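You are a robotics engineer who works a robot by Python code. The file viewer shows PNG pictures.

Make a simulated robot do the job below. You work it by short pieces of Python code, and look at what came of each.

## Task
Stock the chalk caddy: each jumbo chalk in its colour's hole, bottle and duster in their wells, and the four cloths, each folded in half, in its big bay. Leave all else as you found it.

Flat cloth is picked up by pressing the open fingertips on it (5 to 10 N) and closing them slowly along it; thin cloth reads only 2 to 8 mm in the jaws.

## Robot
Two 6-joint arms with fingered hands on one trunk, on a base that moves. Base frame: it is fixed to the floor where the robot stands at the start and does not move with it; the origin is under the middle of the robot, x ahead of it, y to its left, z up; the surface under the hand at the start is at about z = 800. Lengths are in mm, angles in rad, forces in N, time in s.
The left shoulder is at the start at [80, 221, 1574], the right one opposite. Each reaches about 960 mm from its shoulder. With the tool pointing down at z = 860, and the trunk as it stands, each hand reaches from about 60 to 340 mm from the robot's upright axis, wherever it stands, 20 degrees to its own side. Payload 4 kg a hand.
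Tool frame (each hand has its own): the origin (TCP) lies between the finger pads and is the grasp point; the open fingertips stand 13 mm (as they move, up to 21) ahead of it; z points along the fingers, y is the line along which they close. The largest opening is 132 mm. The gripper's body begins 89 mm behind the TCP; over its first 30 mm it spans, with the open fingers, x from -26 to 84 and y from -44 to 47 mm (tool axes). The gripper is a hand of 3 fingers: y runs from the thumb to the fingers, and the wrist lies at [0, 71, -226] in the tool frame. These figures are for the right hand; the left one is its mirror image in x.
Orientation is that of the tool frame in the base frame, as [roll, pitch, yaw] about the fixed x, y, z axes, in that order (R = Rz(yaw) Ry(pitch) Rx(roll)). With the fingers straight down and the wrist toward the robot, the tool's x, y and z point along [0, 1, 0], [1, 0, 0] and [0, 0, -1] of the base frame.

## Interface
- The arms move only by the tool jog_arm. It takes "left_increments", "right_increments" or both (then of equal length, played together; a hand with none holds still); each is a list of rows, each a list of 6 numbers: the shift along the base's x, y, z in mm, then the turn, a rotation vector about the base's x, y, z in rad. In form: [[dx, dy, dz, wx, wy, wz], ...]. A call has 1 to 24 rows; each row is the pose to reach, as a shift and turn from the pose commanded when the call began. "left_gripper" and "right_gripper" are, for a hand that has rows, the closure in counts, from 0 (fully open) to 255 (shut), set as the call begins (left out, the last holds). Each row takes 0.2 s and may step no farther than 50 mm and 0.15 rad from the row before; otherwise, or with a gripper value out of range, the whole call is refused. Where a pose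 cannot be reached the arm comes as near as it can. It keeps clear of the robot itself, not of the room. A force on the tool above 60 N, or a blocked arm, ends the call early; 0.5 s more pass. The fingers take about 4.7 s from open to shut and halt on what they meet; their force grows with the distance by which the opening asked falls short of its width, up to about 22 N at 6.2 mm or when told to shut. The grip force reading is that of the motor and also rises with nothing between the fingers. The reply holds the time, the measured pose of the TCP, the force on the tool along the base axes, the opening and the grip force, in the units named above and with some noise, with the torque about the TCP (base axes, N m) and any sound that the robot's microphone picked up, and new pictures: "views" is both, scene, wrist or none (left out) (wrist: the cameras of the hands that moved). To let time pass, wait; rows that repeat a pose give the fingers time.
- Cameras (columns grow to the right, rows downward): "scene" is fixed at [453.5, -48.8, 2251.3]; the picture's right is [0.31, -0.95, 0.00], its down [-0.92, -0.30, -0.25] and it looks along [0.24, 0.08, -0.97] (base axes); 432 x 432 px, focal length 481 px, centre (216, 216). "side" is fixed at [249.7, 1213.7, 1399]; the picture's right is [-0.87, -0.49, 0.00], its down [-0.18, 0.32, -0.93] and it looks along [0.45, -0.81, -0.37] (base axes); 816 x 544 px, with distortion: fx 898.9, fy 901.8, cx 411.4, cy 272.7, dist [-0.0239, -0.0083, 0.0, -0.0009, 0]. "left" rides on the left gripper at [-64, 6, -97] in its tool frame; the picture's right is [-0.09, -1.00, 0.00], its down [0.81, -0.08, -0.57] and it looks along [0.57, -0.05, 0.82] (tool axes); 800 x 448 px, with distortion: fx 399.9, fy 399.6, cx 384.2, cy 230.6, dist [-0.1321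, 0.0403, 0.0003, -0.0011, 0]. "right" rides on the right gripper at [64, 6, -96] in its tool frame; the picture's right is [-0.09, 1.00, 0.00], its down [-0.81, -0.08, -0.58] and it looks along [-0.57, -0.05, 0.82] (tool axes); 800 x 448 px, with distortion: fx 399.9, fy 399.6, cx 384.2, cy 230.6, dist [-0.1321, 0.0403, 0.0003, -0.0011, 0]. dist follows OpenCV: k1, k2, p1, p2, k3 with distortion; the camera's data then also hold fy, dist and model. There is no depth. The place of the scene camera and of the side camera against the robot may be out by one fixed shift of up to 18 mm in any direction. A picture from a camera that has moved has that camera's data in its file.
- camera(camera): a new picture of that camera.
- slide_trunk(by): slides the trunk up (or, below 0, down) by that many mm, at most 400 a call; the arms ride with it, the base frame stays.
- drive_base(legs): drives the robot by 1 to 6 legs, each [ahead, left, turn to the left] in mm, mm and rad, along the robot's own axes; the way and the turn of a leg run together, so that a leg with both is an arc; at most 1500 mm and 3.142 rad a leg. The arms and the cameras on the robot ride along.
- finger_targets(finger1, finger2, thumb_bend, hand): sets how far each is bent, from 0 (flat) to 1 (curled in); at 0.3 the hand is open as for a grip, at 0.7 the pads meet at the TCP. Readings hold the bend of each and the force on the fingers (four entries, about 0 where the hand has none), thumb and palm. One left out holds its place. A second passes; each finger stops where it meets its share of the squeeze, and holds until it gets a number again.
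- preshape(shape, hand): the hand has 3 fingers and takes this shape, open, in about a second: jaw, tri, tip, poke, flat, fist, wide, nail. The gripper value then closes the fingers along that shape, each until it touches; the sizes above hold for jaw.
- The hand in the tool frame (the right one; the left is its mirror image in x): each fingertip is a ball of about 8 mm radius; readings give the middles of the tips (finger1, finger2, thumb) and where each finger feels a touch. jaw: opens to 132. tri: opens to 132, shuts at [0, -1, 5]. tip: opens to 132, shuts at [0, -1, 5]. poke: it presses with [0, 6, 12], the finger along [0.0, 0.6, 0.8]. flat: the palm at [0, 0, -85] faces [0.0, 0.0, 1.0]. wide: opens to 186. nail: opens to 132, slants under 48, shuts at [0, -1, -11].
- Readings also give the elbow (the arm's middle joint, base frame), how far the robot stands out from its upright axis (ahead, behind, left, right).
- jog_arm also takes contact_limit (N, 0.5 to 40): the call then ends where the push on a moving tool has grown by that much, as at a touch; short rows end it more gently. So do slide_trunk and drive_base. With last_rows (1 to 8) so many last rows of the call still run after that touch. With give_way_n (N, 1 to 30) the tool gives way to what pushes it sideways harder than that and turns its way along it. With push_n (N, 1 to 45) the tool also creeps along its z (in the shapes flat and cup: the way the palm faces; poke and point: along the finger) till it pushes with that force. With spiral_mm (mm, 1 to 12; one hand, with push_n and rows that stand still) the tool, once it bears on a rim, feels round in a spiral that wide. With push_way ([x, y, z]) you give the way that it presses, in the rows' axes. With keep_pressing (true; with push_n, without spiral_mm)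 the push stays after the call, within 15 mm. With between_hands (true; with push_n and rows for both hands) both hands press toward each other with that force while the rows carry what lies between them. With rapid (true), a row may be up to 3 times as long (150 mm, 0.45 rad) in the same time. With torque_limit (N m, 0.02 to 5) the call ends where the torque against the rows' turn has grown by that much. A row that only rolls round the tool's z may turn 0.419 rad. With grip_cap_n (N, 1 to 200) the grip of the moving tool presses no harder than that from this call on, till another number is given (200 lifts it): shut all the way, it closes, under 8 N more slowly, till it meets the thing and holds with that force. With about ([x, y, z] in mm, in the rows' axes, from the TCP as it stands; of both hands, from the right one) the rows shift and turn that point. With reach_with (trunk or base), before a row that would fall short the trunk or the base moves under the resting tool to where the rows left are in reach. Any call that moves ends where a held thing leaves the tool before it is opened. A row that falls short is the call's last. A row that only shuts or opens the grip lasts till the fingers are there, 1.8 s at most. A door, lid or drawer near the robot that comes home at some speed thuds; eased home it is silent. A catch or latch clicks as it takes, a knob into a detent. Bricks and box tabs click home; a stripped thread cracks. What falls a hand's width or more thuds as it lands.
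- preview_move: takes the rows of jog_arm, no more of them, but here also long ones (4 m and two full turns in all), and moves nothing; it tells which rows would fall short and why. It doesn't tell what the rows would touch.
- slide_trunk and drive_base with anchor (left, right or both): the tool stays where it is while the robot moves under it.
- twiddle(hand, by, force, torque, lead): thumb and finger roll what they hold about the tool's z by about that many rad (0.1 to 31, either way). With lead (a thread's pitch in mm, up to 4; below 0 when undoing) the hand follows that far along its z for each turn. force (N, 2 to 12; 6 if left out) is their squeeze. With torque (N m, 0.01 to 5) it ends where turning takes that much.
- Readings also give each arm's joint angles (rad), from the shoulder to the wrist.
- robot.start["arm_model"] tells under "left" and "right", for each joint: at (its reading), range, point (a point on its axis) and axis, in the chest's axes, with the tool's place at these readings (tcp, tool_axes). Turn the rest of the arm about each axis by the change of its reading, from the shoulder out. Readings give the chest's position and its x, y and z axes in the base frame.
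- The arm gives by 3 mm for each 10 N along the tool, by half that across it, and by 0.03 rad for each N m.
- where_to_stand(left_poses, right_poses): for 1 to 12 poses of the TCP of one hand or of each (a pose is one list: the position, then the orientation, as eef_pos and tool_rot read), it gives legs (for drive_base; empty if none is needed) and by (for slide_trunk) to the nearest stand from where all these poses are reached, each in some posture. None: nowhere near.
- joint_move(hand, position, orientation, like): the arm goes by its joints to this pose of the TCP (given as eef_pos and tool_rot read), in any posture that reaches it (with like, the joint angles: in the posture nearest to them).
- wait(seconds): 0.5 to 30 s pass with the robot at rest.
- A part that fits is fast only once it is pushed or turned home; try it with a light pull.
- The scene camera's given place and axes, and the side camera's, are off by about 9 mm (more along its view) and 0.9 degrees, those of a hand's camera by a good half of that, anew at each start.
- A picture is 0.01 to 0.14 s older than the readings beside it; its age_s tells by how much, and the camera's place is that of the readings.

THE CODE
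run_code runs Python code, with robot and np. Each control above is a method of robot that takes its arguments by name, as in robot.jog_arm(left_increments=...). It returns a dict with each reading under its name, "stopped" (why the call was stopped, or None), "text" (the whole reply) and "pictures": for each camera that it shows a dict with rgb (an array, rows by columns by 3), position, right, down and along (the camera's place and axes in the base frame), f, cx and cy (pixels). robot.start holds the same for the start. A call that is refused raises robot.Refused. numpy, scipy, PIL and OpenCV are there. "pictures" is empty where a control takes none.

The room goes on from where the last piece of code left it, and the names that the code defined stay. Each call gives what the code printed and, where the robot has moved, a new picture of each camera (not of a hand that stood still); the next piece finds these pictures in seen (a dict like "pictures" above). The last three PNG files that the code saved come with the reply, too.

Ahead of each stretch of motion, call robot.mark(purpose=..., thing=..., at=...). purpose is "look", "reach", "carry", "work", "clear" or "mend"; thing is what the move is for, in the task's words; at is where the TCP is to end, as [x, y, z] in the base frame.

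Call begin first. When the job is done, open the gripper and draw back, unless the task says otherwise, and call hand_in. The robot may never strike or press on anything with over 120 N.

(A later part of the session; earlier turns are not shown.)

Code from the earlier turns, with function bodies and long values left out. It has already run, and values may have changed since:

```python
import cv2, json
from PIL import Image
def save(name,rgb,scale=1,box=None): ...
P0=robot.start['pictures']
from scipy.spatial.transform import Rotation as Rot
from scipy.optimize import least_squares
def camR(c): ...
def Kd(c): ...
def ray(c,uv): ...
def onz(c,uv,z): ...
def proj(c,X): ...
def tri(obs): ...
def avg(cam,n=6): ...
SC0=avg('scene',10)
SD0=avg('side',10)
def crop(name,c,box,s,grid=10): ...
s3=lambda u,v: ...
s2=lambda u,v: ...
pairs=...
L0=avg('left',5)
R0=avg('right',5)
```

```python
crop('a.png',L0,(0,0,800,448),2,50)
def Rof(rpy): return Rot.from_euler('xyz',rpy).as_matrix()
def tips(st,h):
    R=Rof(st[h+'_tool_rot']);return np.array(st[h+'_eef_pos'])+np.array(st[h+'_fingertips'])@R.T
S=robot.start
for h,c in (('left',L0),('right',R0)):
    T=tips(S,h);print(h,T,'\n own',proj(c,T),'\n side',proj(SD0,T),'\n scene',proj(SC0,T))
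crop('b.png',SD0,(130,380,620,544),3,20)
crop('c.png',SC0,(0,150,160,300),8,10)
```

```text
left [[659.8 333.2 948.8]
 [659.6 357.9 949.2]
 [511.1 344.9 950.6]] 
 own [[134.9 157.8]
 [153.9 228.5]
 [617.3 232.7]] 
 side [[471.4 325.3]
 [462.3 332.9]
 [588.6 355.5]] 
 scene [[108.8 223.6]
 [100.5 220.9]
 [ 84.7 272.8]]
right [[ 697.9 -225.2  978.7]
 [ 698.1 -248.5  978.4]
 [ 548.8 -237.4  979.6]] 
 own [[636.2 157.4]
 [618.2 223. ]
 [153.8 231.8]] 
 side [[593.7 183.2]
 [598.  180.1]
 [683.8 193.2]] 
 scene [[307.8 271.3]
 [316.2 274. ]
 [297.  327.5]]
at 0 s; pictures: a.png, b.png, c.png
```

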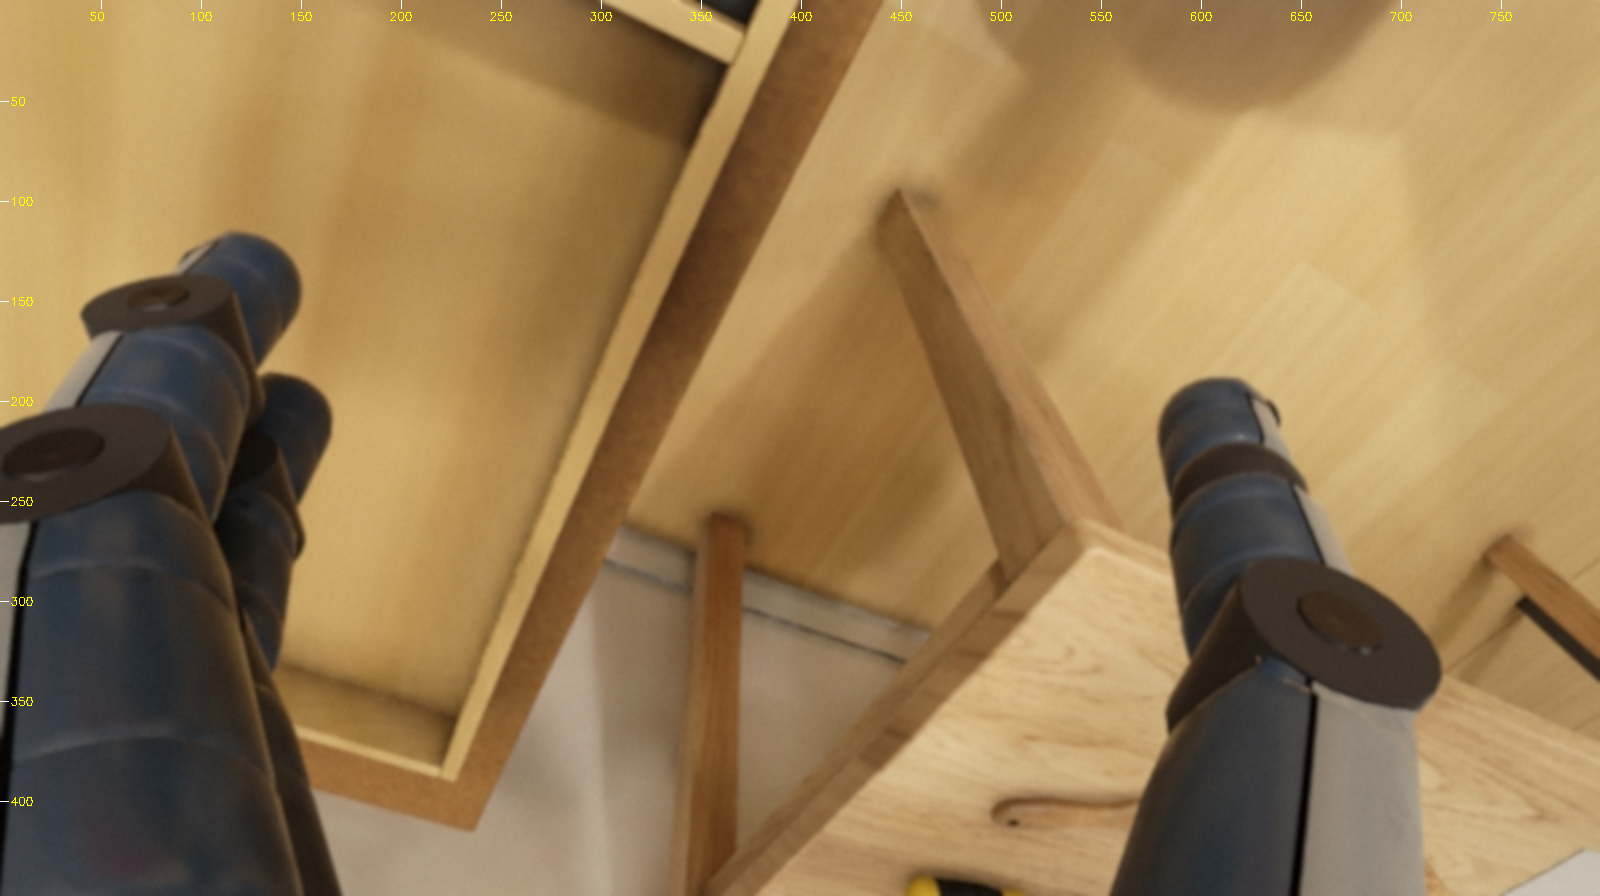

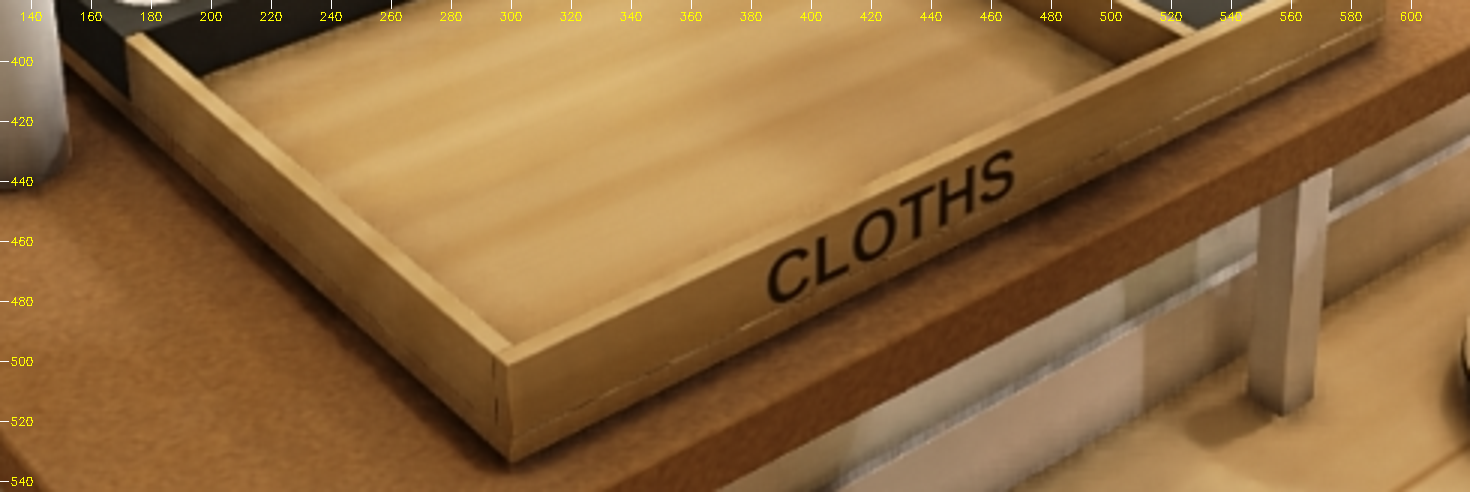

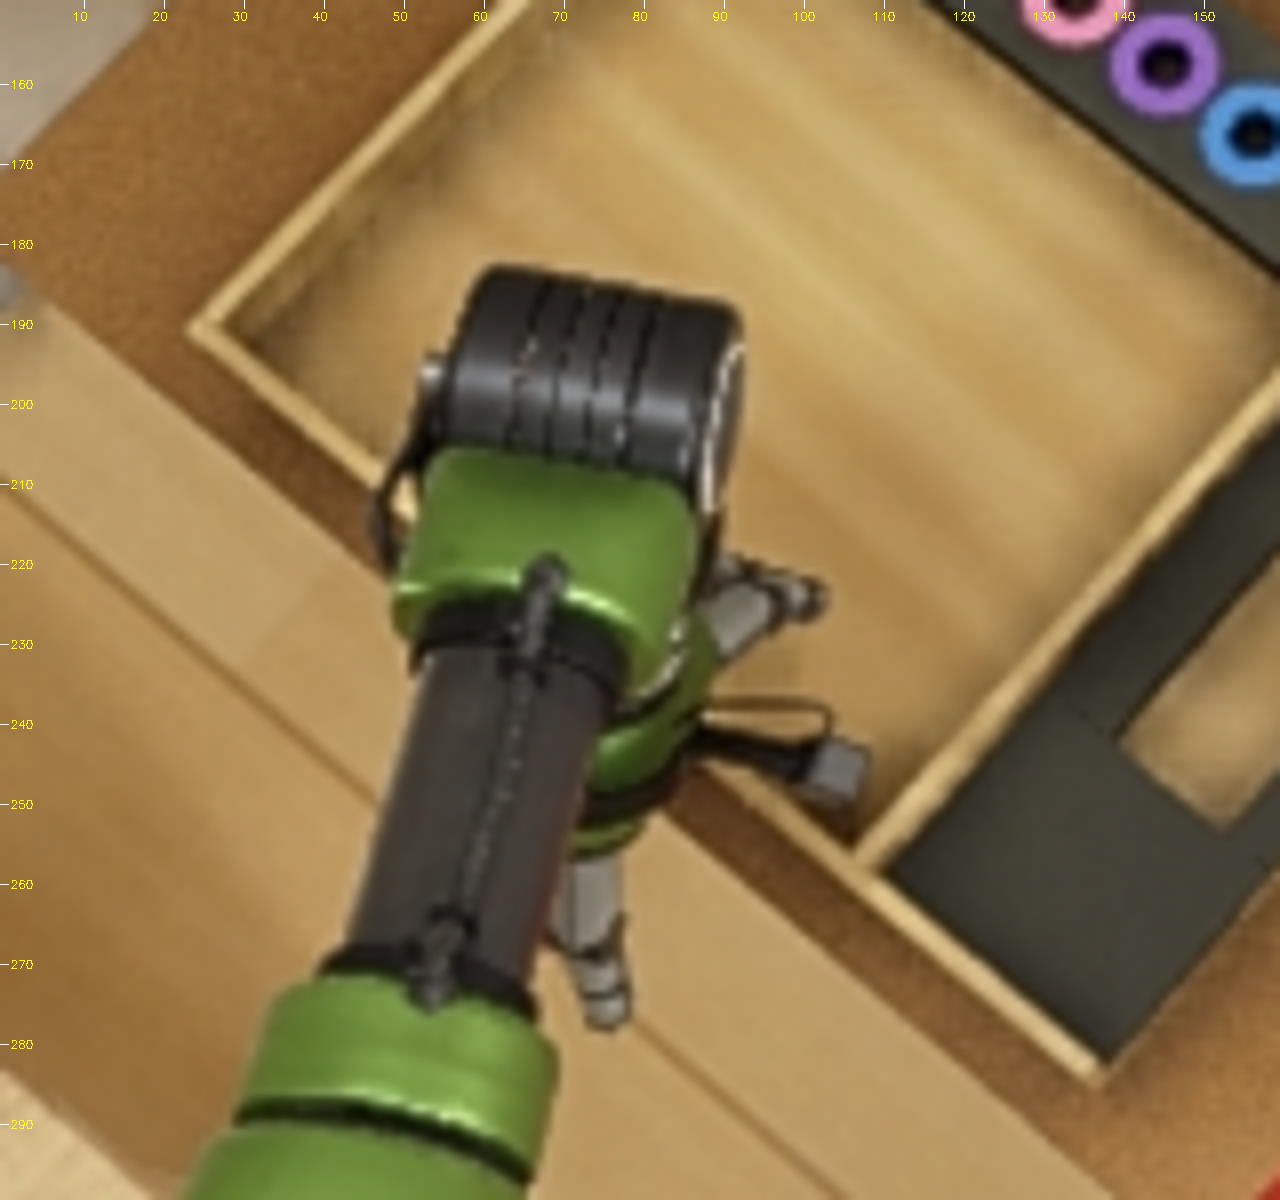

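```python
def cp(box0,s): return lambda X,Y:(box0[0]+X/s-.5,box0[1]+Y/s-.5)
sdA=cp((440,130),4);sdB=cp((90,210),4);sdC=cp((130,380),3)
scA=cp((50,80),6);scB=cp((140,150),5);scC=cp((0,150),8);h2=cp((0,0),2)
# views: name -> (kind, cam dict, tool rotation)
VIEWS={'sc':('scene',SC0,None),'sd':('side',SD0,None),'L0':('left',L0,Rof(S['left_tool_rot'])),'R0':('right',R0,Rof(S['right_tool_rot']))}
OBS=[] # view, point, uv, sigma
def ob(v,p,uv,s=.6): OBS.append((v,p,np.array(uv,float),s))
FIX={}
TL=tips(S,'left');TR=tips(S,'right')
for i in range(3): FIX['l%d'%i]=TL[i];FIX['r%d'%i]=TR[i]
ob('sd','l1',sdA(87,731),1);ob('sd','l0',sdA(123,706),1.2);ob('sd','l2',sdA(594,830),1);ob('sd','r0',sdA(620,152),1);ob('sd','r1',sdA(639,138),1.2);ob('sd','r2',sdA(978,193),1)
ob('sc','l0',scC(803,597),.8);ob('sc','l2',scC(607,1006),.8);ob('sc','r2',scB(758,902),.8)
ob('L0','l0',h2(243,287),3);ob('L0','l1',h2(281,423),3);ob('L0','l2',h2(1213,432),3)
ob('R0','r0',h2(1243,291),3);ob('R0','r1',h2(1211,432),3);ob('R0','r2',h2(265,444),3)
holes=['white','yellow','orange','pink','purple','blue','green']
for n,a,b in zip(holes,[(309,260),(374,311),(440,363),(507,414),(574,467),(642,520),(710,573)],[(368,654),(499,610),(625,569),(744,529),(859,491),(969,454),(1073,419)]):
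    ob('sc','h_'+n,scA(*a),.3);ob('sd','h_'+n,sdB(*b),.4)
ob('sc','h_bottle',scA(849,685),.4);ob('sd','h_bottle',sdB(1271,354),.4)
ob('sc','t_red_nl',scB(84,751));ob('sd','t_red_nl',sdA(731,981))
ob('sc','t_red_fl',scB(348,428));ob('sd','t_red_fl',sdA(203,741))
ob('sc','t_red_fr',scB(676,680));ob('sd','t_red_fr',sdA(611,581))
ob('sc','t_red_nr',scB(416,1021));ob('sd','t_red_nr',sdA(1131,775))
ob('sc','t_teal_nl',scB(481,1056));ob('sd','t_teal_nl',sdA(1173,741))
ob('sc','t_teal_fr',scB(1090,1032));ob('sd','t_teal_fr',sdA(1045,432));ob('R0','t_teal_fr',h2(665,630),1)
ob('sd','teal_fl',sdA(694,541));ob('R0','teal_fl',h2(857,145),1)
ob('sd','t_blk_nl',sdA(615,524));ob('R0','t_blk_nl',h2(961,155),1)
ob('sc','t_blk_nr',scB(1143,938));ob('sd','t_blk_nr',sdA(930,403));ob('R0','t_blk_nr',h2(784,645),1)
ob('sc','t_blk_fl',scB(1023,359));ob('R0','t_blk_fl',h2(1518,328),1)
ob('sc','t_grey_fr',scB(966,322));ob('sd','t_grey_fr',sdA(156,404));ob('R0','t_grey_fr',h2(1592,241),1.5)
ob('sc','t_tab_fr',scB(1457,607),1);ob('sd','t_tab_fr',sdA(545,258),1)
ob('sc','c_nl',scC(186,329),.6);ob('sd','c_nl',sdC(508,364));ob('L0','c_nl',h2(456,780),1)
ob('sc','c_nr',scC(1098,1085),.6);ob('sd','c_nr',sdA(612,938))
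ob('sc','c_div',scC(853,855),.8);ob('L0','c_div',h2(729,64),1)
ob('sc','h_blockfl',scA(311,183));ob('sd','h_blockfl',sdB(231,651))
ob('sc','h_blockfr',scA(967,694));ob('sd','h_blockfr',sdB(1318,295))
ob('sc','h_blocknr',scA(881,793));ob('sd','h_blocknr',sdB(1429,350))
CAL={k:np.zeros(6) for k in ('scene','side','left','right')}
def corr(kind,c,Rt=None,cal=None):
    p=(cal or CAL)[kind];c=dict(c);M=camR(c)
    Mn=M@np.eye(3)
    # correction in the camera's own axes (constant on its mount)
    c['position']=np.array(c['position'],float)+M.T@p[:3]
    Mn=Rot.from_rotvec(p[3:]).as_matrix()@M
    c['right'],c['down'],c['along']=Mn;return c
PTS={}
def bundle(verbose=True):
    global CAL,PTS,ZS
    names=sorted({o[1] for o in OBS if o[1] not in FIX})
    for n in names:
        if n not in PTS:
            oo=[(corr(VIEWS[v][0],VIEWS[v][1]),uv) for v,p,uv,s in OBS if p==n]
            PTS[n]=tri(oo)[0] if len(oo)>1 else onz(oo[0][0],oo[0][1],820)
    kinds=list(CAL)
    x0=np.concatenate([np.concatenate([CAL[k] for k in kinds]),np.zeros(3),[805,845,845]]+[PTS[n] for n in names])
    byv={v:[o for o in OBS if o[0]==v] for v in VIEWS}
    def f(x,rep=False):
        cal={k:x[6*i:6*i+6] for i,k in enumerate(kinds)};sh=x[24:27];zs=dict(t=x[27],h=x[28],c=x[29])
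        P=dict(FIX);P.update({n:x[30+3*i:33+3*i] for i,n in enumerate(names)})
        r=[]
        for v,oo in byv.items():
            if not oo: continue
            c=corr(VIEWS[v][0],VIEWS[v][1],cal=cal)
            e=proj(c,[P[o[1]] for o in oo])-np.array([o[2] for o in oo])
            if rep:
                print(v,'rms',np.sqrt((e**2).mean()).round(2),[(o[1],ee.round(1).tolist()) for o,ee in zip(oo,e) if np.abs(ee).max()>1.8*o[3]])
            r.append((e/np.array([o[3] for o in oo])[:,None]).ravel())
        for k in kinds:
            if k in('scene','side'):
                M=camR(VIEWS['sc' if k=='scene' else 'sd'][1]);r+= [(cal[k][:3]-M@sh)/np.array([6,6,10]),cal[k][3:]/.011]
            else: r+=[cal[k][:3]/3.5,cal[k][3:]/.006]
        r.append(sh/9)
        r.append(np.array([(P[n][2]-zs[n[0]])/(1. if n[0]=='t' else .3) for n in names if n[1]=='_' and n[0] in zs]))
        return np.concatenate(r)
    sol=least_squares(f,x0,x_scale='jac',loss='soft_l1',f_scale=2)
    x=sol.x;CAL={k:x[6*i:6*i+6] for i,k in enumerate(kinds)};PTS.update({n:x[30+3*i:33+3*i] for i,n in enumerate(names)});ZS=x[27:30]
    if verbose:
        f(x,True);cov=np.linalg.pinv(sol.jac.T@sol.jac);sd=np.sqrt(np.diag(cov))
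        for k in kinds: print(k,CAL[k][:3],np.degrees(CAL[k][3:]).round(2).tolist())
        print('z',ZS,sd[27:30])
        for i,n in enumerate(names): print(n,PTS[n],sd[30+3*i:33+3*i])
bundle()
```

```text
sc rms 0.33 []
sd rms 0.32 []
L0 rms 1.11 []
R0 rms 0.68 []
scene [-2.3  1.6 12.2] [-0.26, -0.92, 0.13]
side [ 2.7 13.2  3.1] [0.53, 0.09, 0.25]
left [3.9 5.1 0.6] [-0.09, -0.11, -0.14]
right [6.8 2.9 2.7] [-0.11, 0.34, 0.15]
z [802.3 843.3 842.6] [1.1 1.2 1.2]
c_div [594.4 314.4 842.6] [0.8 0.9 1.2]
c_nl [703.1 625.1 842.7] [1.2 1.7 1.1]
c_nr [544.8 201.9 842.5] [1.  1.8 1.2]
h_blockfl [1026.4  502.9  843.1] [2.2 2.1 1.2]
h_blockfr [867.5  81.7 843.3] [1.5 1.7 1.2]
h_blocknr [805.5 107.1 843.2] [1.3 1.7 1.2]
h_blue [904.2 269.3 843.3] [1.3 1.3 1.2]
h_bottle [854.8 140.5 843.3] [1.2 1.4 1.2]
h_green [888.1 226.6 843.3] [1.3 1.3 1.2]
h_orange [953.  398.6 843.3] [1.6 1.5 1.2]
h_pink [937.1 355.6 843.3] [1.5 1.4 1.2]
h_purple [920.5 312.6 843.3] [1.4 1.4 1.2]
h_white [986.  484.6 843.2] [1.7 1.6 1.2]
h_yellow [969.7 441.6 843.3] [1.6 1.6 1.2]
t_blk_fl [ 930.3 -331.4  802.3] [2.3 1.9 1.5]
t_blk_nl [ 693.  -249.6  802.4] [1.  1.3 1.3]
t_blk_nr [ 612.7 -485.1  802.4] [1.3 2.4 1.4]
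t_grey_fr [ 942.2 -294.3  802.4] [1.9 1.8 1.4]
t_red_fl [757.9  50.7 802.2] [1.3 1.8 1.3]
t_red_fr [ 673.2 -183.9  802.5] [1.3 2.  1.4]
t_red_nl [522.1 137.4 802. ] [1.  1.7 1.3]
t_red_nr [437.3 -96.2 802.3] [1.1 2.  1.3]
t_tab_fr [ 860.6 -621.2  802.2] [2.6 3.9 1.5]
t_teal_fr [ 553.5 -468.8  802.6] [1.2 2.3 1.4]
t_teal_nl [ 429.8 -137.4  802. ] [1.2 2.  1.3]
teal_fl [ 656.8 -243.4  804.1] [0.9 1.3 1.6]
at 0 s; pictures: none, as the robot has not moved
```

```python
def C(p,kind): return corr(kind,p)
SC=C(SC0,'scene');SD=C(SD0,'side')
d=PTS['h_white']-PTS['h_green'];TH=np.arctan2(d[1],d[0])-np.pi/2;print(np.degrees(TH))
RT=Rot.from_euler('z',TH).as_matrix()
toT=lambda X:np.array(X,float)@RT
toB=lambda X:np.array(X,float)@RT.T
for n in sorted(PTS): print(n,toT(PTS[n]))
def ortho(c,z,a0,a1,l0,l1,s=1,name=None,grid=50):
    A,L=np.meshgrid(np.arange(a1,a0,-1/s),np.arange(l1,l0,-1/s),indexing='ij')
    X=toB(np.stack([A,L,np.full_like(A,z)],-1).reshape(-1,3))
    K,dd=Kd(c);Y=(X-c['position'])@camR(c).T
    x=Y[:,0]/Y[:,2];y=Y[:,1]/Y[:,2];r2=x*x+y*y;k=1+dd[0]*r2+dd[1]*r2*r2
    u=(x*k+2*dd[2]*x*y+dd[3]*(r2+2*x*x))*K[0,0]+K[0,2];v=(y*k+dd[2]*(r2+2*y*y)+2*dd[3]*x*y)*K[1,1]+K[1,2]
    u[Y[:,2]<=0]=-100
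    im=cv2.remap(np.clip(c['rgb'],0,255).astype(np.uint8),u.reshape(A.shape).astype(np.float32),v.reshape(A.shape).astype(np.float32),cv2.INTER_CUBIC)
    raw=im.copy()
    if name:
        ov=im.copy()
        for a in range(int(a0//grid+1)*grid,int(a1),grid):
            Y_=int(round((a1-a)*s));cv2.line(ov,(0,Y_),(im.shape[1],Y_),(255,255,255),1)
        for l in range(int(l0//grid+1)*grid,int(l1),grid):
            X_=int(round((l1-l)*s));cv2.line(ov,(X_,0),(X_,im.shape[0]),(255,255,255),1)
        im=cv2.addWeighted(im,.75,ov,.25,0)
        for a in range(int(a0//grid+1)*grid,int(a1),grid): cv2.putText(im,str(a),(2,int((a1-a)*s)-2),0,.42,(255,255,0),1)
        for l in range(int(l0//grid+1)*grid,int(l1),grid): cv2.putText(im,str(l),(int((l1-l)*s)+2,12),0,.42,(255,255,0),1)
        Image.fromarray(im).save(name)
    return raw
ortho(SC,802.5,350,1120,-350,1050,1.1,'a.png');
ortho(SC,843,380,1080,300,1000,2,'b.png');
chalk=['pink','green','yellow','blue','white','purple','orange']
for n,a,b,b2 in zip(chalk,[(649,175),(713,231),(779,289),(844,348),(911,405),(979,465),(1046,524)],[(521,255),(639,228),(753,201),(862,175),(968,151),(1070,127),(1168,104)],[(536,455),(652,423),(763,393),(869,364),(973,338),(1074,311),(1169,286)]):
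    X,e=tri([(SC,scA(*a)),(SD,sdB(*b))]);print(n,toT(X),e,toT(onz(SD,sdB(*b2),832)))
X,e=tri([(SC,scA(110,128)),(SD,sdB(132,485))]);print('cap',toT(X),e)
for nm,a,b in (('rack_nl',(580,243),(492,505)),('rack_fr',(1126,580),(1200,247)),('rack_nr',(1046,660),(1277,291)),('dwell_fl',(698,788),None)):
    if b: X,e=tri([(SC,scA(*a)),(SD,sdB(*b))]);print(nm,toT(X),e)
```

```text
-20.769908189924735
c_div [444.3 504.7 842.6]
c_nl [435.7 833.8 842.7]
c_nr [437.8 382.  842.5]
h_blockfl [781.3 834.2 843.1]
h_blockfr [782.2 384.  843.3]
h_blocknr [715.2 385.8 843.2]
h_blue [749.9 572.5 843.3]
h_bottle [749.4 434.5 843.3]
h_green [750.  526.8 843.3]
h_orange [749.7 710.7 843.3]
h_pink [750.1 664.8 843.3]
h_purple [749.9 618.7 843.3]
h_white [750.  802.7 843.2]
h_yellow [750.  756.8 843.3]
t_blk_fl [987.4  20.  802.3]
t_blk_nl [736.5  12.3 802.4]
t_blk_nr [ 744.9 -236.3  802.4]
t_grey_fr [985.3  59.  802.4]
t_red_fl [690.7 316.2 802.2]
t_red_fr [694.7  66.8 802.5]
t_red_nl [439.4 313.6 802. ]
t_red_nr [443.   65.1 802.3]
t_tab_fr [1025.  -275.7  802.2]
t_teal_fr [ 683.8 -242.1  802.6]
t_teal_nl [450.6  24.  802. ]
teal_fl [700.4   5.4 804.1]
pink [880.6 671.9 903.3] [array([-0. , -0.1]), array([0.1, 0.1])] [867.9 679.3 832. ]
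green [877.1 626.4 903.3] [array([0., 0.]), array([-0.1, -0. ])] [865.2 633.1 832. ]
yellow [873.8 580.2 903.3] [array([0., 0.]), array([-0.1, -0. ])] [862.1 587.4 832. ]
blue [869.8 534.5 903.6] [array([-0., -0.]), array([0.1, 0. ])] [859.2 542.1 832. ]
white [866.9 488.8 903.4] [array([0. , 0.2]), array([-0.3, -0.1])] [854.4 497.2 832. ]
purple [863.5 442.6 903.4] [array([0. , 0.1]), array([-0.2, -0.1])] [851.  451.2 832. ]
orange [859.9 397.3 903.6] [array([0. , 0.2]), array([-0.4, -0.2])] [847.3 406.6 832. ]
cap [720.2 881.3 937. ] [array([-0. , -0.1]), array([0.3, 0.2])]
rack_nl [852.1 706.  826.5] [array([0., 0.]), array([-0.1, -0. ])]
rack_fr [885.9 361.7 825.7] [array([0. , 0.4]), array([-0.8, -0.3])]
rack_nr [826.6 367.6 826.2] [array([-0., -0.]), array([0., 0.])]
at 0 s; pictures: a.png, b.png
```

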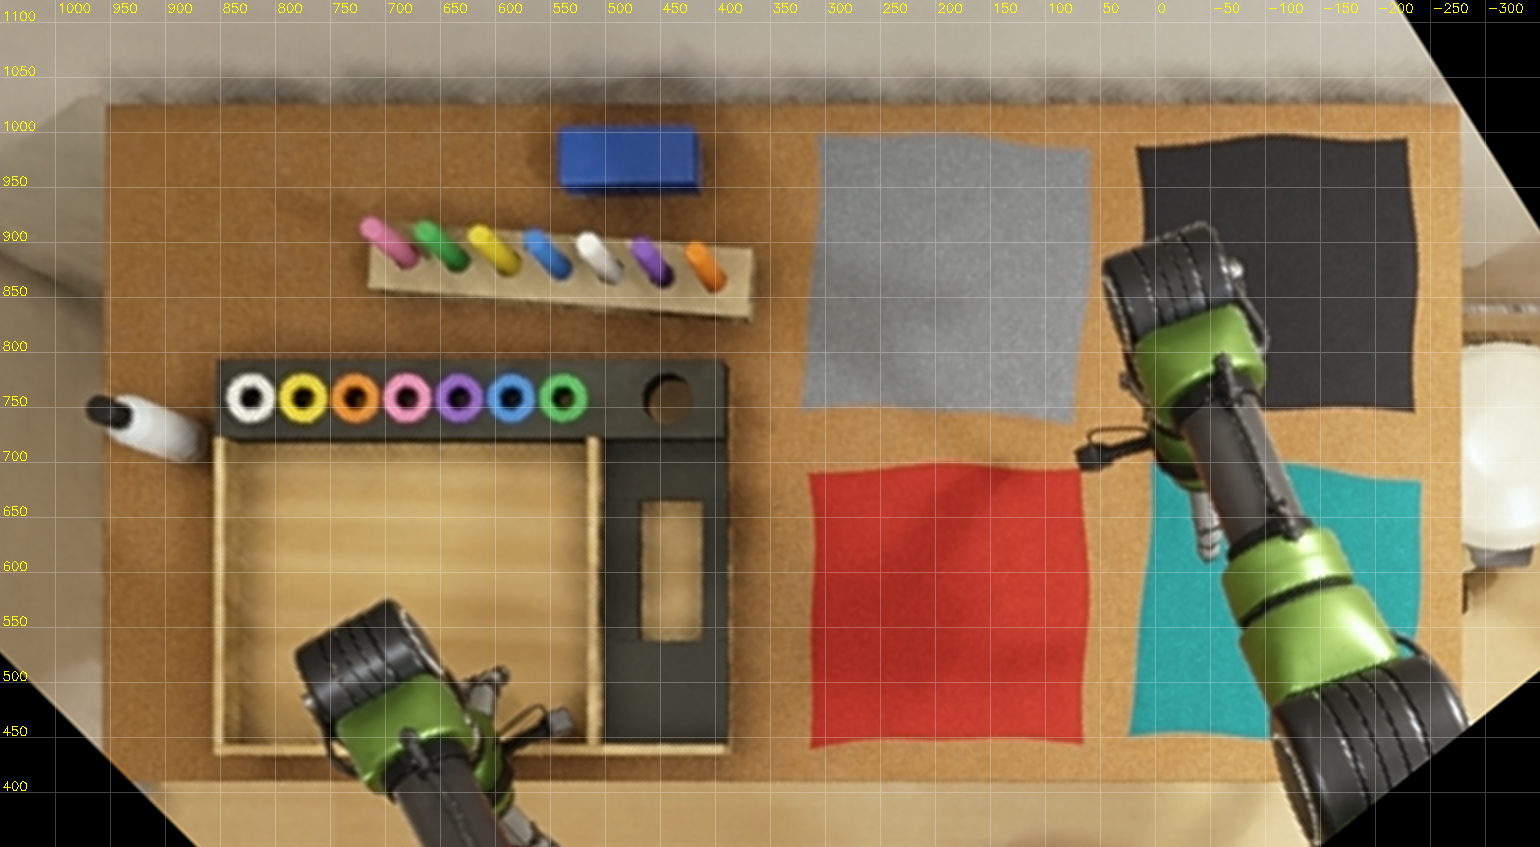

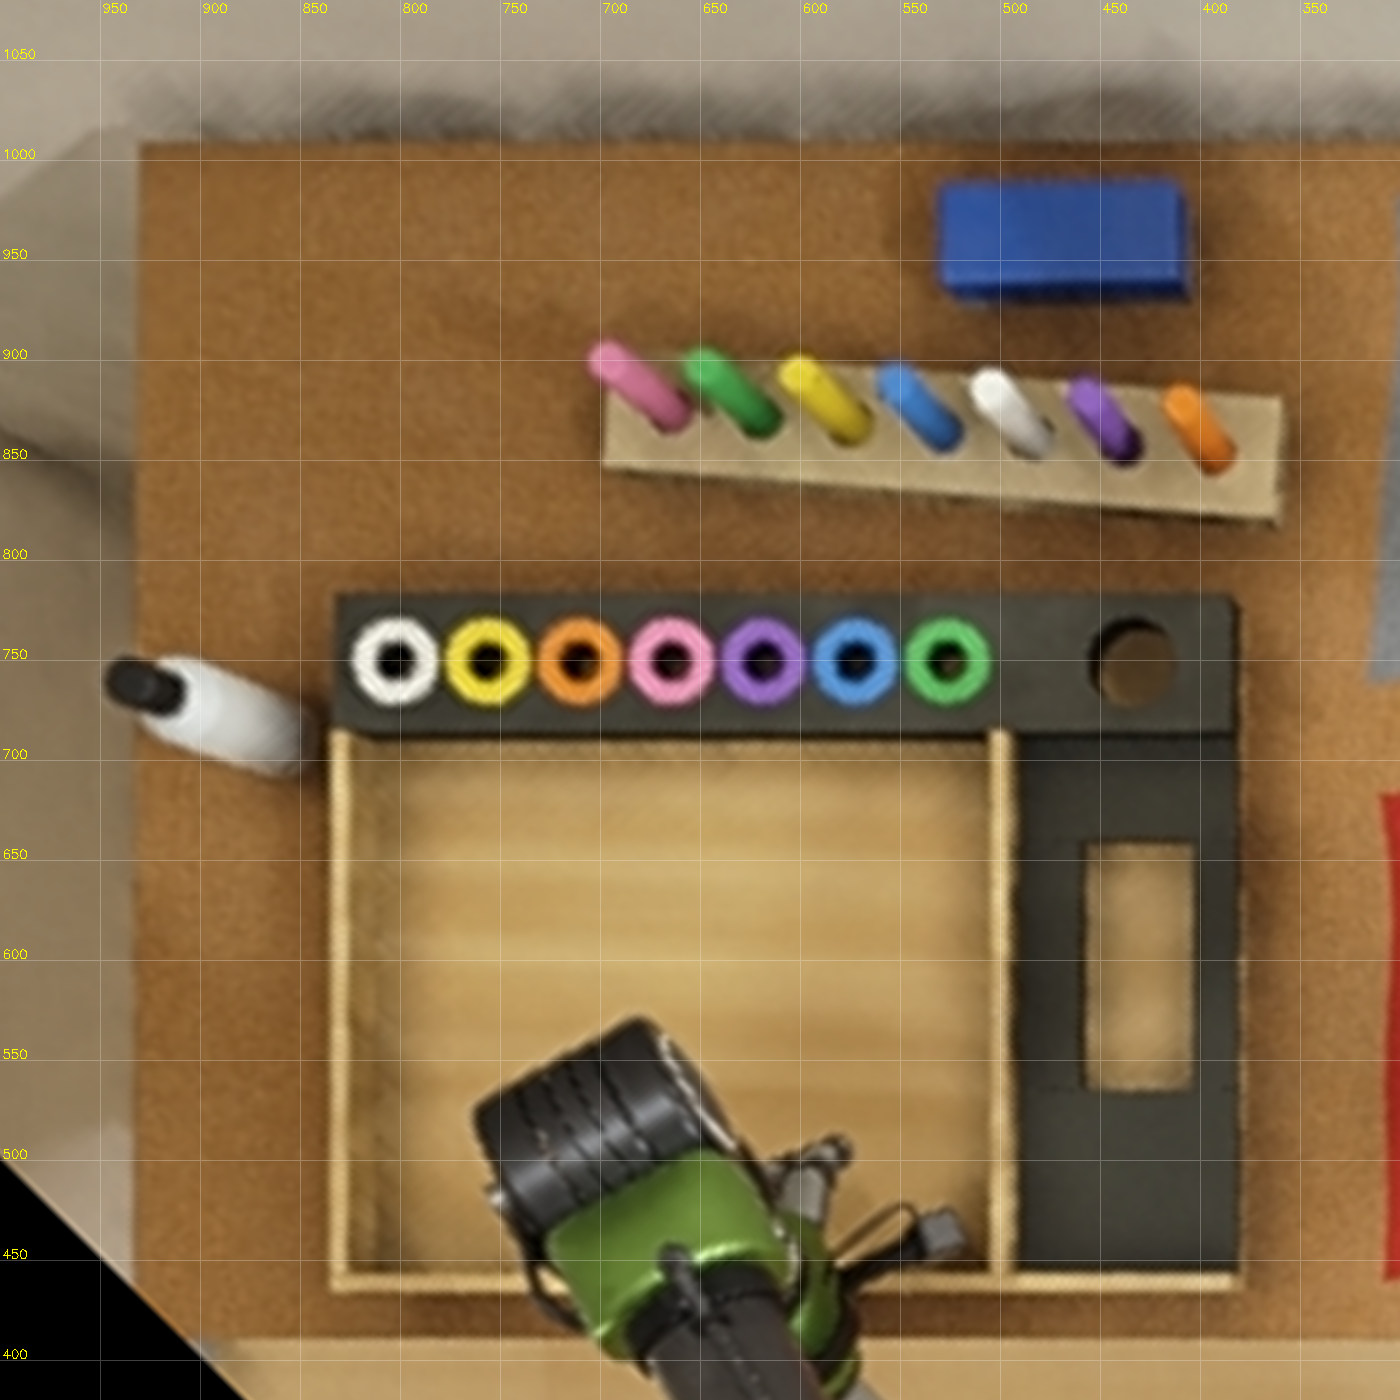

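```python
AM=S['arm_model']
def rotm(ax,t):
    ax=np.array(ax,float);ax/=np.linalg.norm(ax);K=np.array([[0,-ax[2],ax[1]],[ax[2],0,-ax[0]],[-ax[1],ax[0],0]]);return np.eye(3)+np.sin(t)*K+(1-np.cos(t))*K@K
JI=[0,1,3,4,5,6]
def fk(h,q,full=False):
    m=AM[h];R=np.eye(3);t=np.zeros(3);pts=[];axs=[]
    for j in JI:
        p=np.array(m['point'][j]);pts.append(R@p+t);axs.append(R@np.array(m['axis'][j]))
        Rj=rotm(m['axis'][j],q[j]-m['at'][j]);t=t+R@(p-Rj@p);R=R@Rj
    P=R@np.array(m['tcp'])+t;Rt=R@np.array(m['tool_axes']).T
    return (P,Rt,np.array(pts),np.array(axs)) if full else (P,Rt)
def ik(h,P,Rt,q0,it=60):
    q=np.array(q0,float);lo,hi=np.array(AM[h]['range']).T
    for i in range(it):
        p,R,pts,axs=fk(h,q,True)
        e=np.concatenate([(P-p)/300,Rot.from_matrix(Rt@R.T).as_rotvec()])
        if np.linalg.norm(e)<2e-4: break
        J=np.concatenate([np.cross(axs,p-pts).T/300,axs.T])
        dq=J.T@np.linalg.solve(J@J.T+1e-3*np.eye(6),e);dq*=min(1,.4/np.abs(dq).max())
        q[JI]+=dq;q=np.clip(q,lo,hi)
    return q,np.linalg.norm(e)
def margin(h,q):
    lo,hi=np.array(AM[h]['range']).T;return np.minimum(q-lo,hi-q)[JI]
Rdown=np.array([[0,1,0],[1,0,0],[0,0,-1.]]).T
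def Rz(t): return rotm([0,0,1],t)
def Ry(t): return rotm([0,1,0],t)
def Rx(t): return rotm([1,0,0],t)
np.set_printoptions(precision=2)
for h in ('left','right'):
    p,R,pts,axs=fk(h,AM[h]['at'],True);print(h,np.linalg.norm(pts[2]-pts[1]),np.linalg.norm(pts[4]-pts[2]),(pts[4]-p)@R,axs[5]@R)
# reach with the tool straight down, left hand 100 mm left of the middle, by yaw and chest height
for yaw in (0,-45,-90,45,90,135,-135,180):
  for ch in (1570,1450,1350,1250,1150):
    ok=[]
    for x in range(200,950,25):
        q=np.array(AM['left']['at']);good=True
        for y_ in np.linspace(0,yaw,5):
            q,e=ik('left',np.array([x,100,815-ch]),Rz(np.radians(y_))@Rdown,q,25)
        if e<2e-3: ok.append(x)
    print(yaw,ch,(min(ok),max(ok),len(ok)) if ok else None)
ortho(SC,0,-400,1300,-700,1500,.6,'a.png',100);
print('other table corner',[toT(onz(C(L0,'left'),h2(1090,547),z)) for z in (700,750,800)],toT(onz(C(L0,'left'),h2(900,195),0)),toT(onz(C(L0,'left'),h2(725,518),0)),toT(onz(C(L0,'left'),h2(1505,540),0)))
```

```text
left 376.86067717393917 344.0979075786425 [  -0.03   70.68 -225.68] [-0.    0.64 -0.77]
right 376.8402313978697 344.1207636862385 [  -0.03   70.79 -225.6 ] [ 0.   -0.64  0.77]
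0 1570 (200, 475, 12)
0 1450 (575, 575, 1)
0 1350 None
0 1250 None
0 1150 None
-45 1570 (200, 475, 12)
-45 1450 (550, 575, 2)
-45 1350 (650, 650, 1)
-45 1250 None
-45 1150 None
-90 1570 (200, 525, 13)
-90 1450 (300, 600, 13)
-90 1350 (525, 675, 6)
-90 1250 (650, 725, 3)
-90 1150 (725, 725, 1)
45 1570 (200, 475, 12)
45 1450 (200, 575, 16)
45 1350 (200, 625, 2)
45 1250 None
45 1150 None
90 1570 (200, 475, 12)
90 1450 (200, 575, 16)
90 1350 (200, 700, 20)
90 1250 (250, 750, 20)
90 1150 (625, 775, 6)
135 1570 (225, 550, 13)
135 1450 (225, 675, 18)
135 1350 (225, 725, 20)
135 1250 (300, 775, 19)
135 1150 (375, 700, 14)
-135 1570 (200, 500, 12)
-135 1450 (200, 650, 18)
-135 1350 (200, 750, 21)
-135 1250 (325, 700, 16)
-135 1150 (525, 800, 11)
180 1570 None
180 1450 (650, 650, 1)
180 1350 (700, 725, 2)
180 1250 None
180 1150 (750, 800, 2)
other table corner [array([139.27, 668.26, 700.  ]), array([183.1 , 640.95, 750.  ]), array([226.93, 613.63, 800.  ])] [155.53 671.17   0.  ] [ 138.62 1270.65    0.  ] [-1240.01   677.66     0.  ]
at 0 s; pictures: a.png
```

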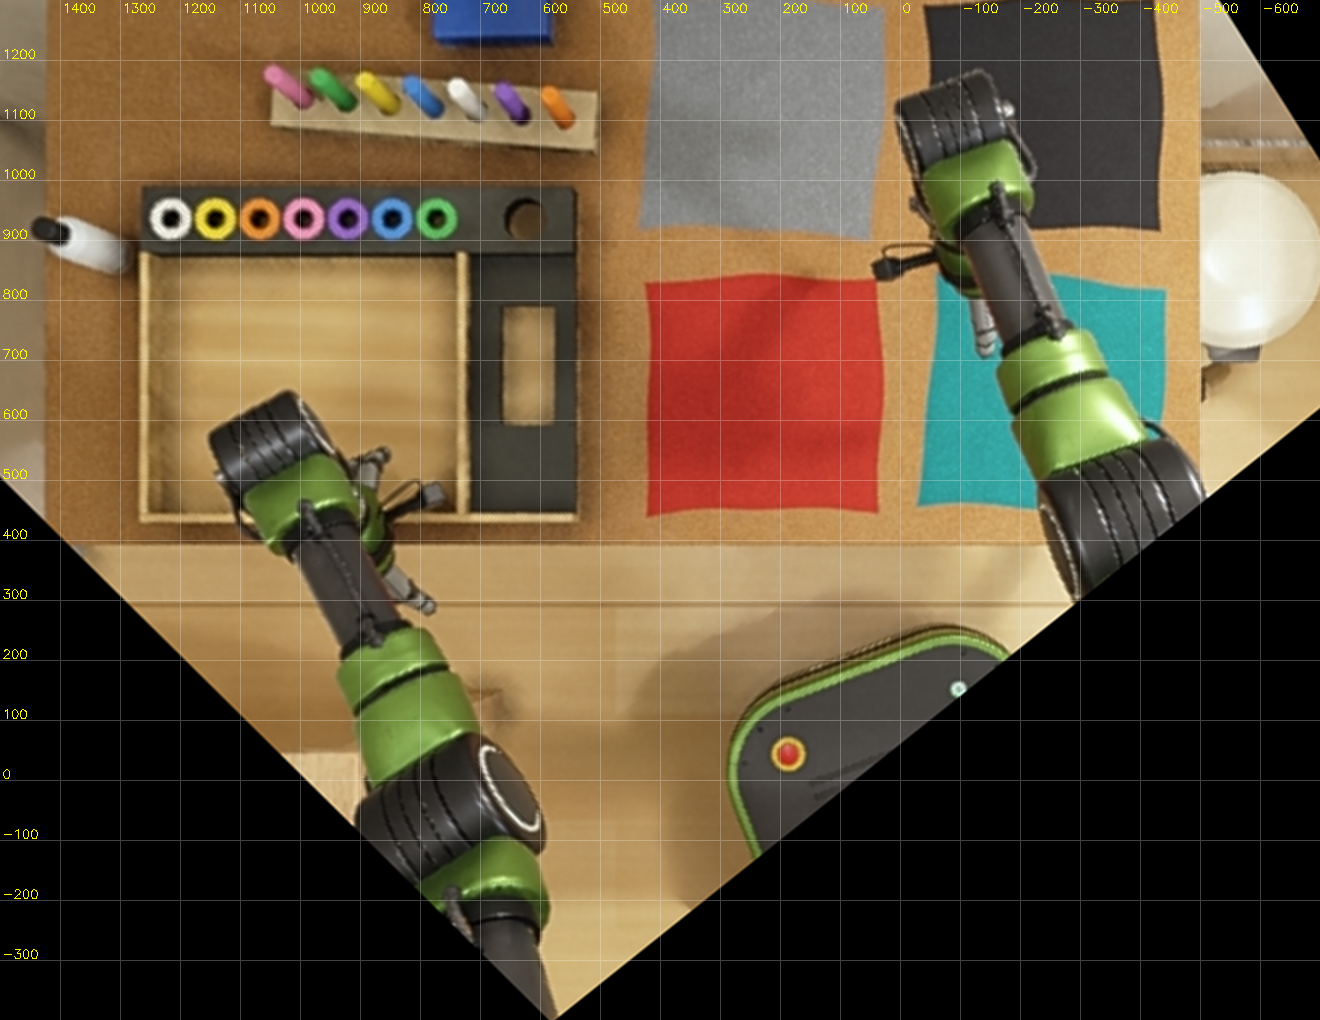

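```python
def ikT(h,stand,ch,pT,yaw,q0=None,lean=0):
    a,l,hd=stand;Rb=Rz(np.radians(hd))
    P=Rb.T@(np.array(pT,float)-[a,l,ch])-[5.7,0,0]
    R=Rb.T@Rz(np.radians(yaw))@Rdown@Ry(np.radians(lean))
    if q0 is None:
        sg=1 if h=='left' else -1
        q0=np.array([0,.8,0,1.,0,-1.2,0.]);
        q0[0]=sg*np.arctan2(P[1]-sg*221,P[0]-80)
        rel=np.radians(yaw-hd)-sg*q0[0]
        q0[6]=np.clip(sg*rel,-2.8,2.8)
    q,e=ik(h,P,R,q0,80)
    el=Rb@fk(h,q,True)[2][2]+[a,l,ch]
    return q,e,margin(h,q).min(),el
def rep(h,stand,ch,lst):
    for n,p,y in lst:
        q,e,m,el=ikT(h,stand,ch,p,y);print('%-8s'%n,h[0],y,'OK ' if e<1e-3 else 'BAD',q[JI],'m%.2f'%m,el.round())
for stand,ch in (((170,150,0),1350),):
    rep('left',stand,ch,[('pink',(880,672,885),180),('pinkup',(880,672,1010),180),('orange',(860,397,885),165),('orangeup',(860,397,1010),165),('hwhite',(750,803,890),180),('hgreen',(750,527,890),180),('hgreenup',(750,527,1010),180),('bottle',(720,881,900),180),('bottleup',(720,881,1030),180),('bwell',(750,434,905),165),('duster',(965,470,835),180),('dustup',(965,470,970),180),('dwell',(600,433,845),90),('dwellup',(600,433,970),90)])
    for nm,a in (('red',567),('grey',868)):
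      for z in (815,990):
        rep('left',stand,ch,[(nm,(a,280,z),y) for y in (160,)]);rep('right',stand,ch,[(nm,(a,100,z),180)])
print()
for stand in ((170,300,15),(170,300,0),(170,200,25)):
  print(stand)
  for a in (500,680):
    for z in (822,990):
        rep('left',stand,1350,[('bay',(a,755,z),160)]);rep('right',stand,1350,[('bay',(a,575,z),180)])
ortho(C(L0,'left'),0,-700,600,-100,1300,.8,'a.png',100);
```

```text
pink     l 180 OK  [ 0.5   0.78  0.9   0.35 -1.07  2.57] m0.43 [ 501.  509. 1112.]
pinkup   l 180 OK  [ 0.49  0.85  1.13  0.32 -1.36  2.68] m0.32 [ 515.  516. 1132.]
orange   l 165 OK  [ 0.08  0.48  1.42  0.23 -1.24  2.8 ] m0.21 [ 451.  388. 1036.]
orangeup l 165 OK  [ 0.08  0.6   1.59  0.22 -1.53  2.87] m0.14 [ 489.  391. 1064.]
hwhite   l 180 OK  [ 0.79  0.68  1.09  0.5  -1.28  2.33] m0.68 [ 433.  560. 1084.]
hgreen   l 180 OK  [ 0.35  0.26  1.77  0.23 -1.37  2.82] m0.18 [370. 416. 998.]
hgreenup l 180 OK  [ 0.35  0.41  1.93  0.22 -1.68  2.89] m0.11 [ 420.  434. 1023.]
bottle   l 180 OK  [ 0.91  0.84  0.84  0.56 -1.25  2.17] m0.76 [ 432.  610. 1128.]
bottleup l 180 OK  [ 0.91  0.91  1.07  0.53 -1.52  2.33] m0.49 [ 442.  622. 1152.]
bwell    l 165 OK  [ 0.19  0.23  1.86  0.29 -1.45  2.75] m0.25 [366. 393. 994.]
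duster   l 180 OK  [ 0.15  0.91  0.5   0.15 -0.73  2.91] m0.09 [ 561.  419. 1152.]
dustup   l 180 OK  [ 0.15  0.87  0.97  0.11 -1.15  2.98] m0.02 [ 553.  418. 1140.]
dwell    l 90 BAD [ 0.37  0.01  1.94  0.77 -2.01  1.56] m0.00 [286. 386. 976.]
dwellup  l 90 BAD [ 0.39  0.19  2.17  1.02 -2.01  1.94] m0.00 [346. 411. 990.]
red      l 160 BAD [-0.26 -0.32  2.17  0.06 -1.16  3.  ] m0.00 [167. 391. 982.]
red      r 180 OK  [-0.61 -0.21  2.07 -0.39 -1.29 -2.54] m0.47 [214. -94. 975.]
red      l 160 BAD [-0.26 -0.07  2.52  0.06 -1.76  3.  ] m0.00 [259. 367. 974.]
red      r 180 OK  [-0.61  0.03  2.41 -0.39 -1.83 -2.75] m0.16 [287. -42. 977.]
grey     l 160 OK  [-0.12  0.49  1.19  0.17 -1.01  2.87] m0.13 [ 454.  345. 1039.]
grey     r 180 OK  [-0.3   0.55  1.1  -0.23 -0.99 -2.78] m0.23 [ 463.   -3. 1051.]
grey     l 160 OK  [-0.12  0.61  1.52  0.15 -1.45  2.95] m0.06 [ 489.  341. 1065.]
grey     r 180 OK  [-0.3   0.65  1.44 -0.19 -1.43 -2.88] m0.13 [ 491.    6. 1076.]

(170, 300, 15)
bay      l 160 OK  [ 0.53 -0.08  1.97  0.62 -1.56  2.1 ] m0.44 [192. 539. 974.]
bay      r 180 OK  [-1.05  0.29  1.53 -0.67 -1.6  -1.92] m0.41 [ 337.  244. 1002.]
bay      l 160 OK  [ 0.53  0.14  2.27  0.69 -1.98  2.43] m0.03 [249. 596. 985.]
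bay      r 180 OK  [-1.05  0.44  1.81 -0.72 -1.94 -2.21] m0.07 [ 350.  294. 1028.]
bay      l 160 OK  [ 0.26  0.3   1.51  0.53 -1.35  2.27] m0.66 [ 313.  606. 1004.]
bay      r 180 OK  [-0.73  0.5   1.2  -0.59 -1.32 -2.11] m0.69 [ 416.  285. 1040.]
bay      l 160 OK  [ 0.26  0.45  1.79  0.52 -1.73  2.49] m0.28 [ 357.  632. 1031.]
bay      r 180 OK  [-0.73  0.62  1.51 -0.57 -1.68 -2.34] m0.33 [ 435.  313. 1067.]
(170, 300, 0)
bay      l 160 OK  [ 0.96 -0.15  2.05  0.67 -1.66  1.98] m0.35 [234. 504. 974.]
bay      r 180 OK  [-1.23  0.41  1.35 -0.65 -1.5  -1.95] m0.51 [ 308.  252. 1022.]
bay      l 160 BAD [ 0.96  0.08  2.36  0.78 -2.01  2.35] m0.00 [284. 575. 980.]
bay      r 180 OK  [-1.23  0.54  1.64 -0.67 -1.84 -2.22] m0.17 [ 322.  291. 1049.]
bay      l 160 OK  [ 0.62  0.18  1.66  0.56 -1.43  2.21] m0.57 [332. 582. 989.]
bay      r 180 OK  [-0.95  0.7   0.86 -0.6  -1.18 -2.07] m0.83 [ 403.  298. 1088.]
bay      l 160 OK  [ 0.62  0.36  1.95  0.58 -1.82  2.46] m0.19 [ 382.  617. 1013.]
bay      r 180 OK  [-0.94  0.76  1.24 -0.55 -1.55 -2.32] m0.45 [ 413.  311. 1106.]
(170, 200, 25)
bay      l 160 OK  [ 0.45  0.19  1.66  0.65 -1.58  2.01] m0.43 [213. 515. 990.]
bay      r 180 OK  [-0.97  0.47  1.24 -0.68 -1.58 -1.79] m0.43 [ 366.  234. 1035.]
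bay      l 160 OK  [ 0.45  0.36  1.94  0.71 -1.94  2.3 ] m0.07 [ 252.  561. 1014.]
bay      r 180 OK  [-0.96  0.59  1.55 -0.73 -1.9  -2.08] m0.10 [ 373.  269. 1061.]
bay      l 160 OK  [ 0.2   0.57  1.09  0.59 -1.28  2.09] m0.73 [ 333.  571. 1056.]
bay      r 180 OK  [-0.67  0.67  0.91 -0.64 -1.29 -1.95] m0.72 [ 450.  267. 1082.]
bay      l 160 OK  [ 0.2   0.67  1.42  0.57 -1.64  2.32] m0.37 [ 355.  588. 1080.]
bay      r 180 OK  [-0.67  0.74  1.28 -0.61 -1.64 -2.2 ] m0.36 [ 458.  283. 1101.]
at 0 s; pictures: a.png
```

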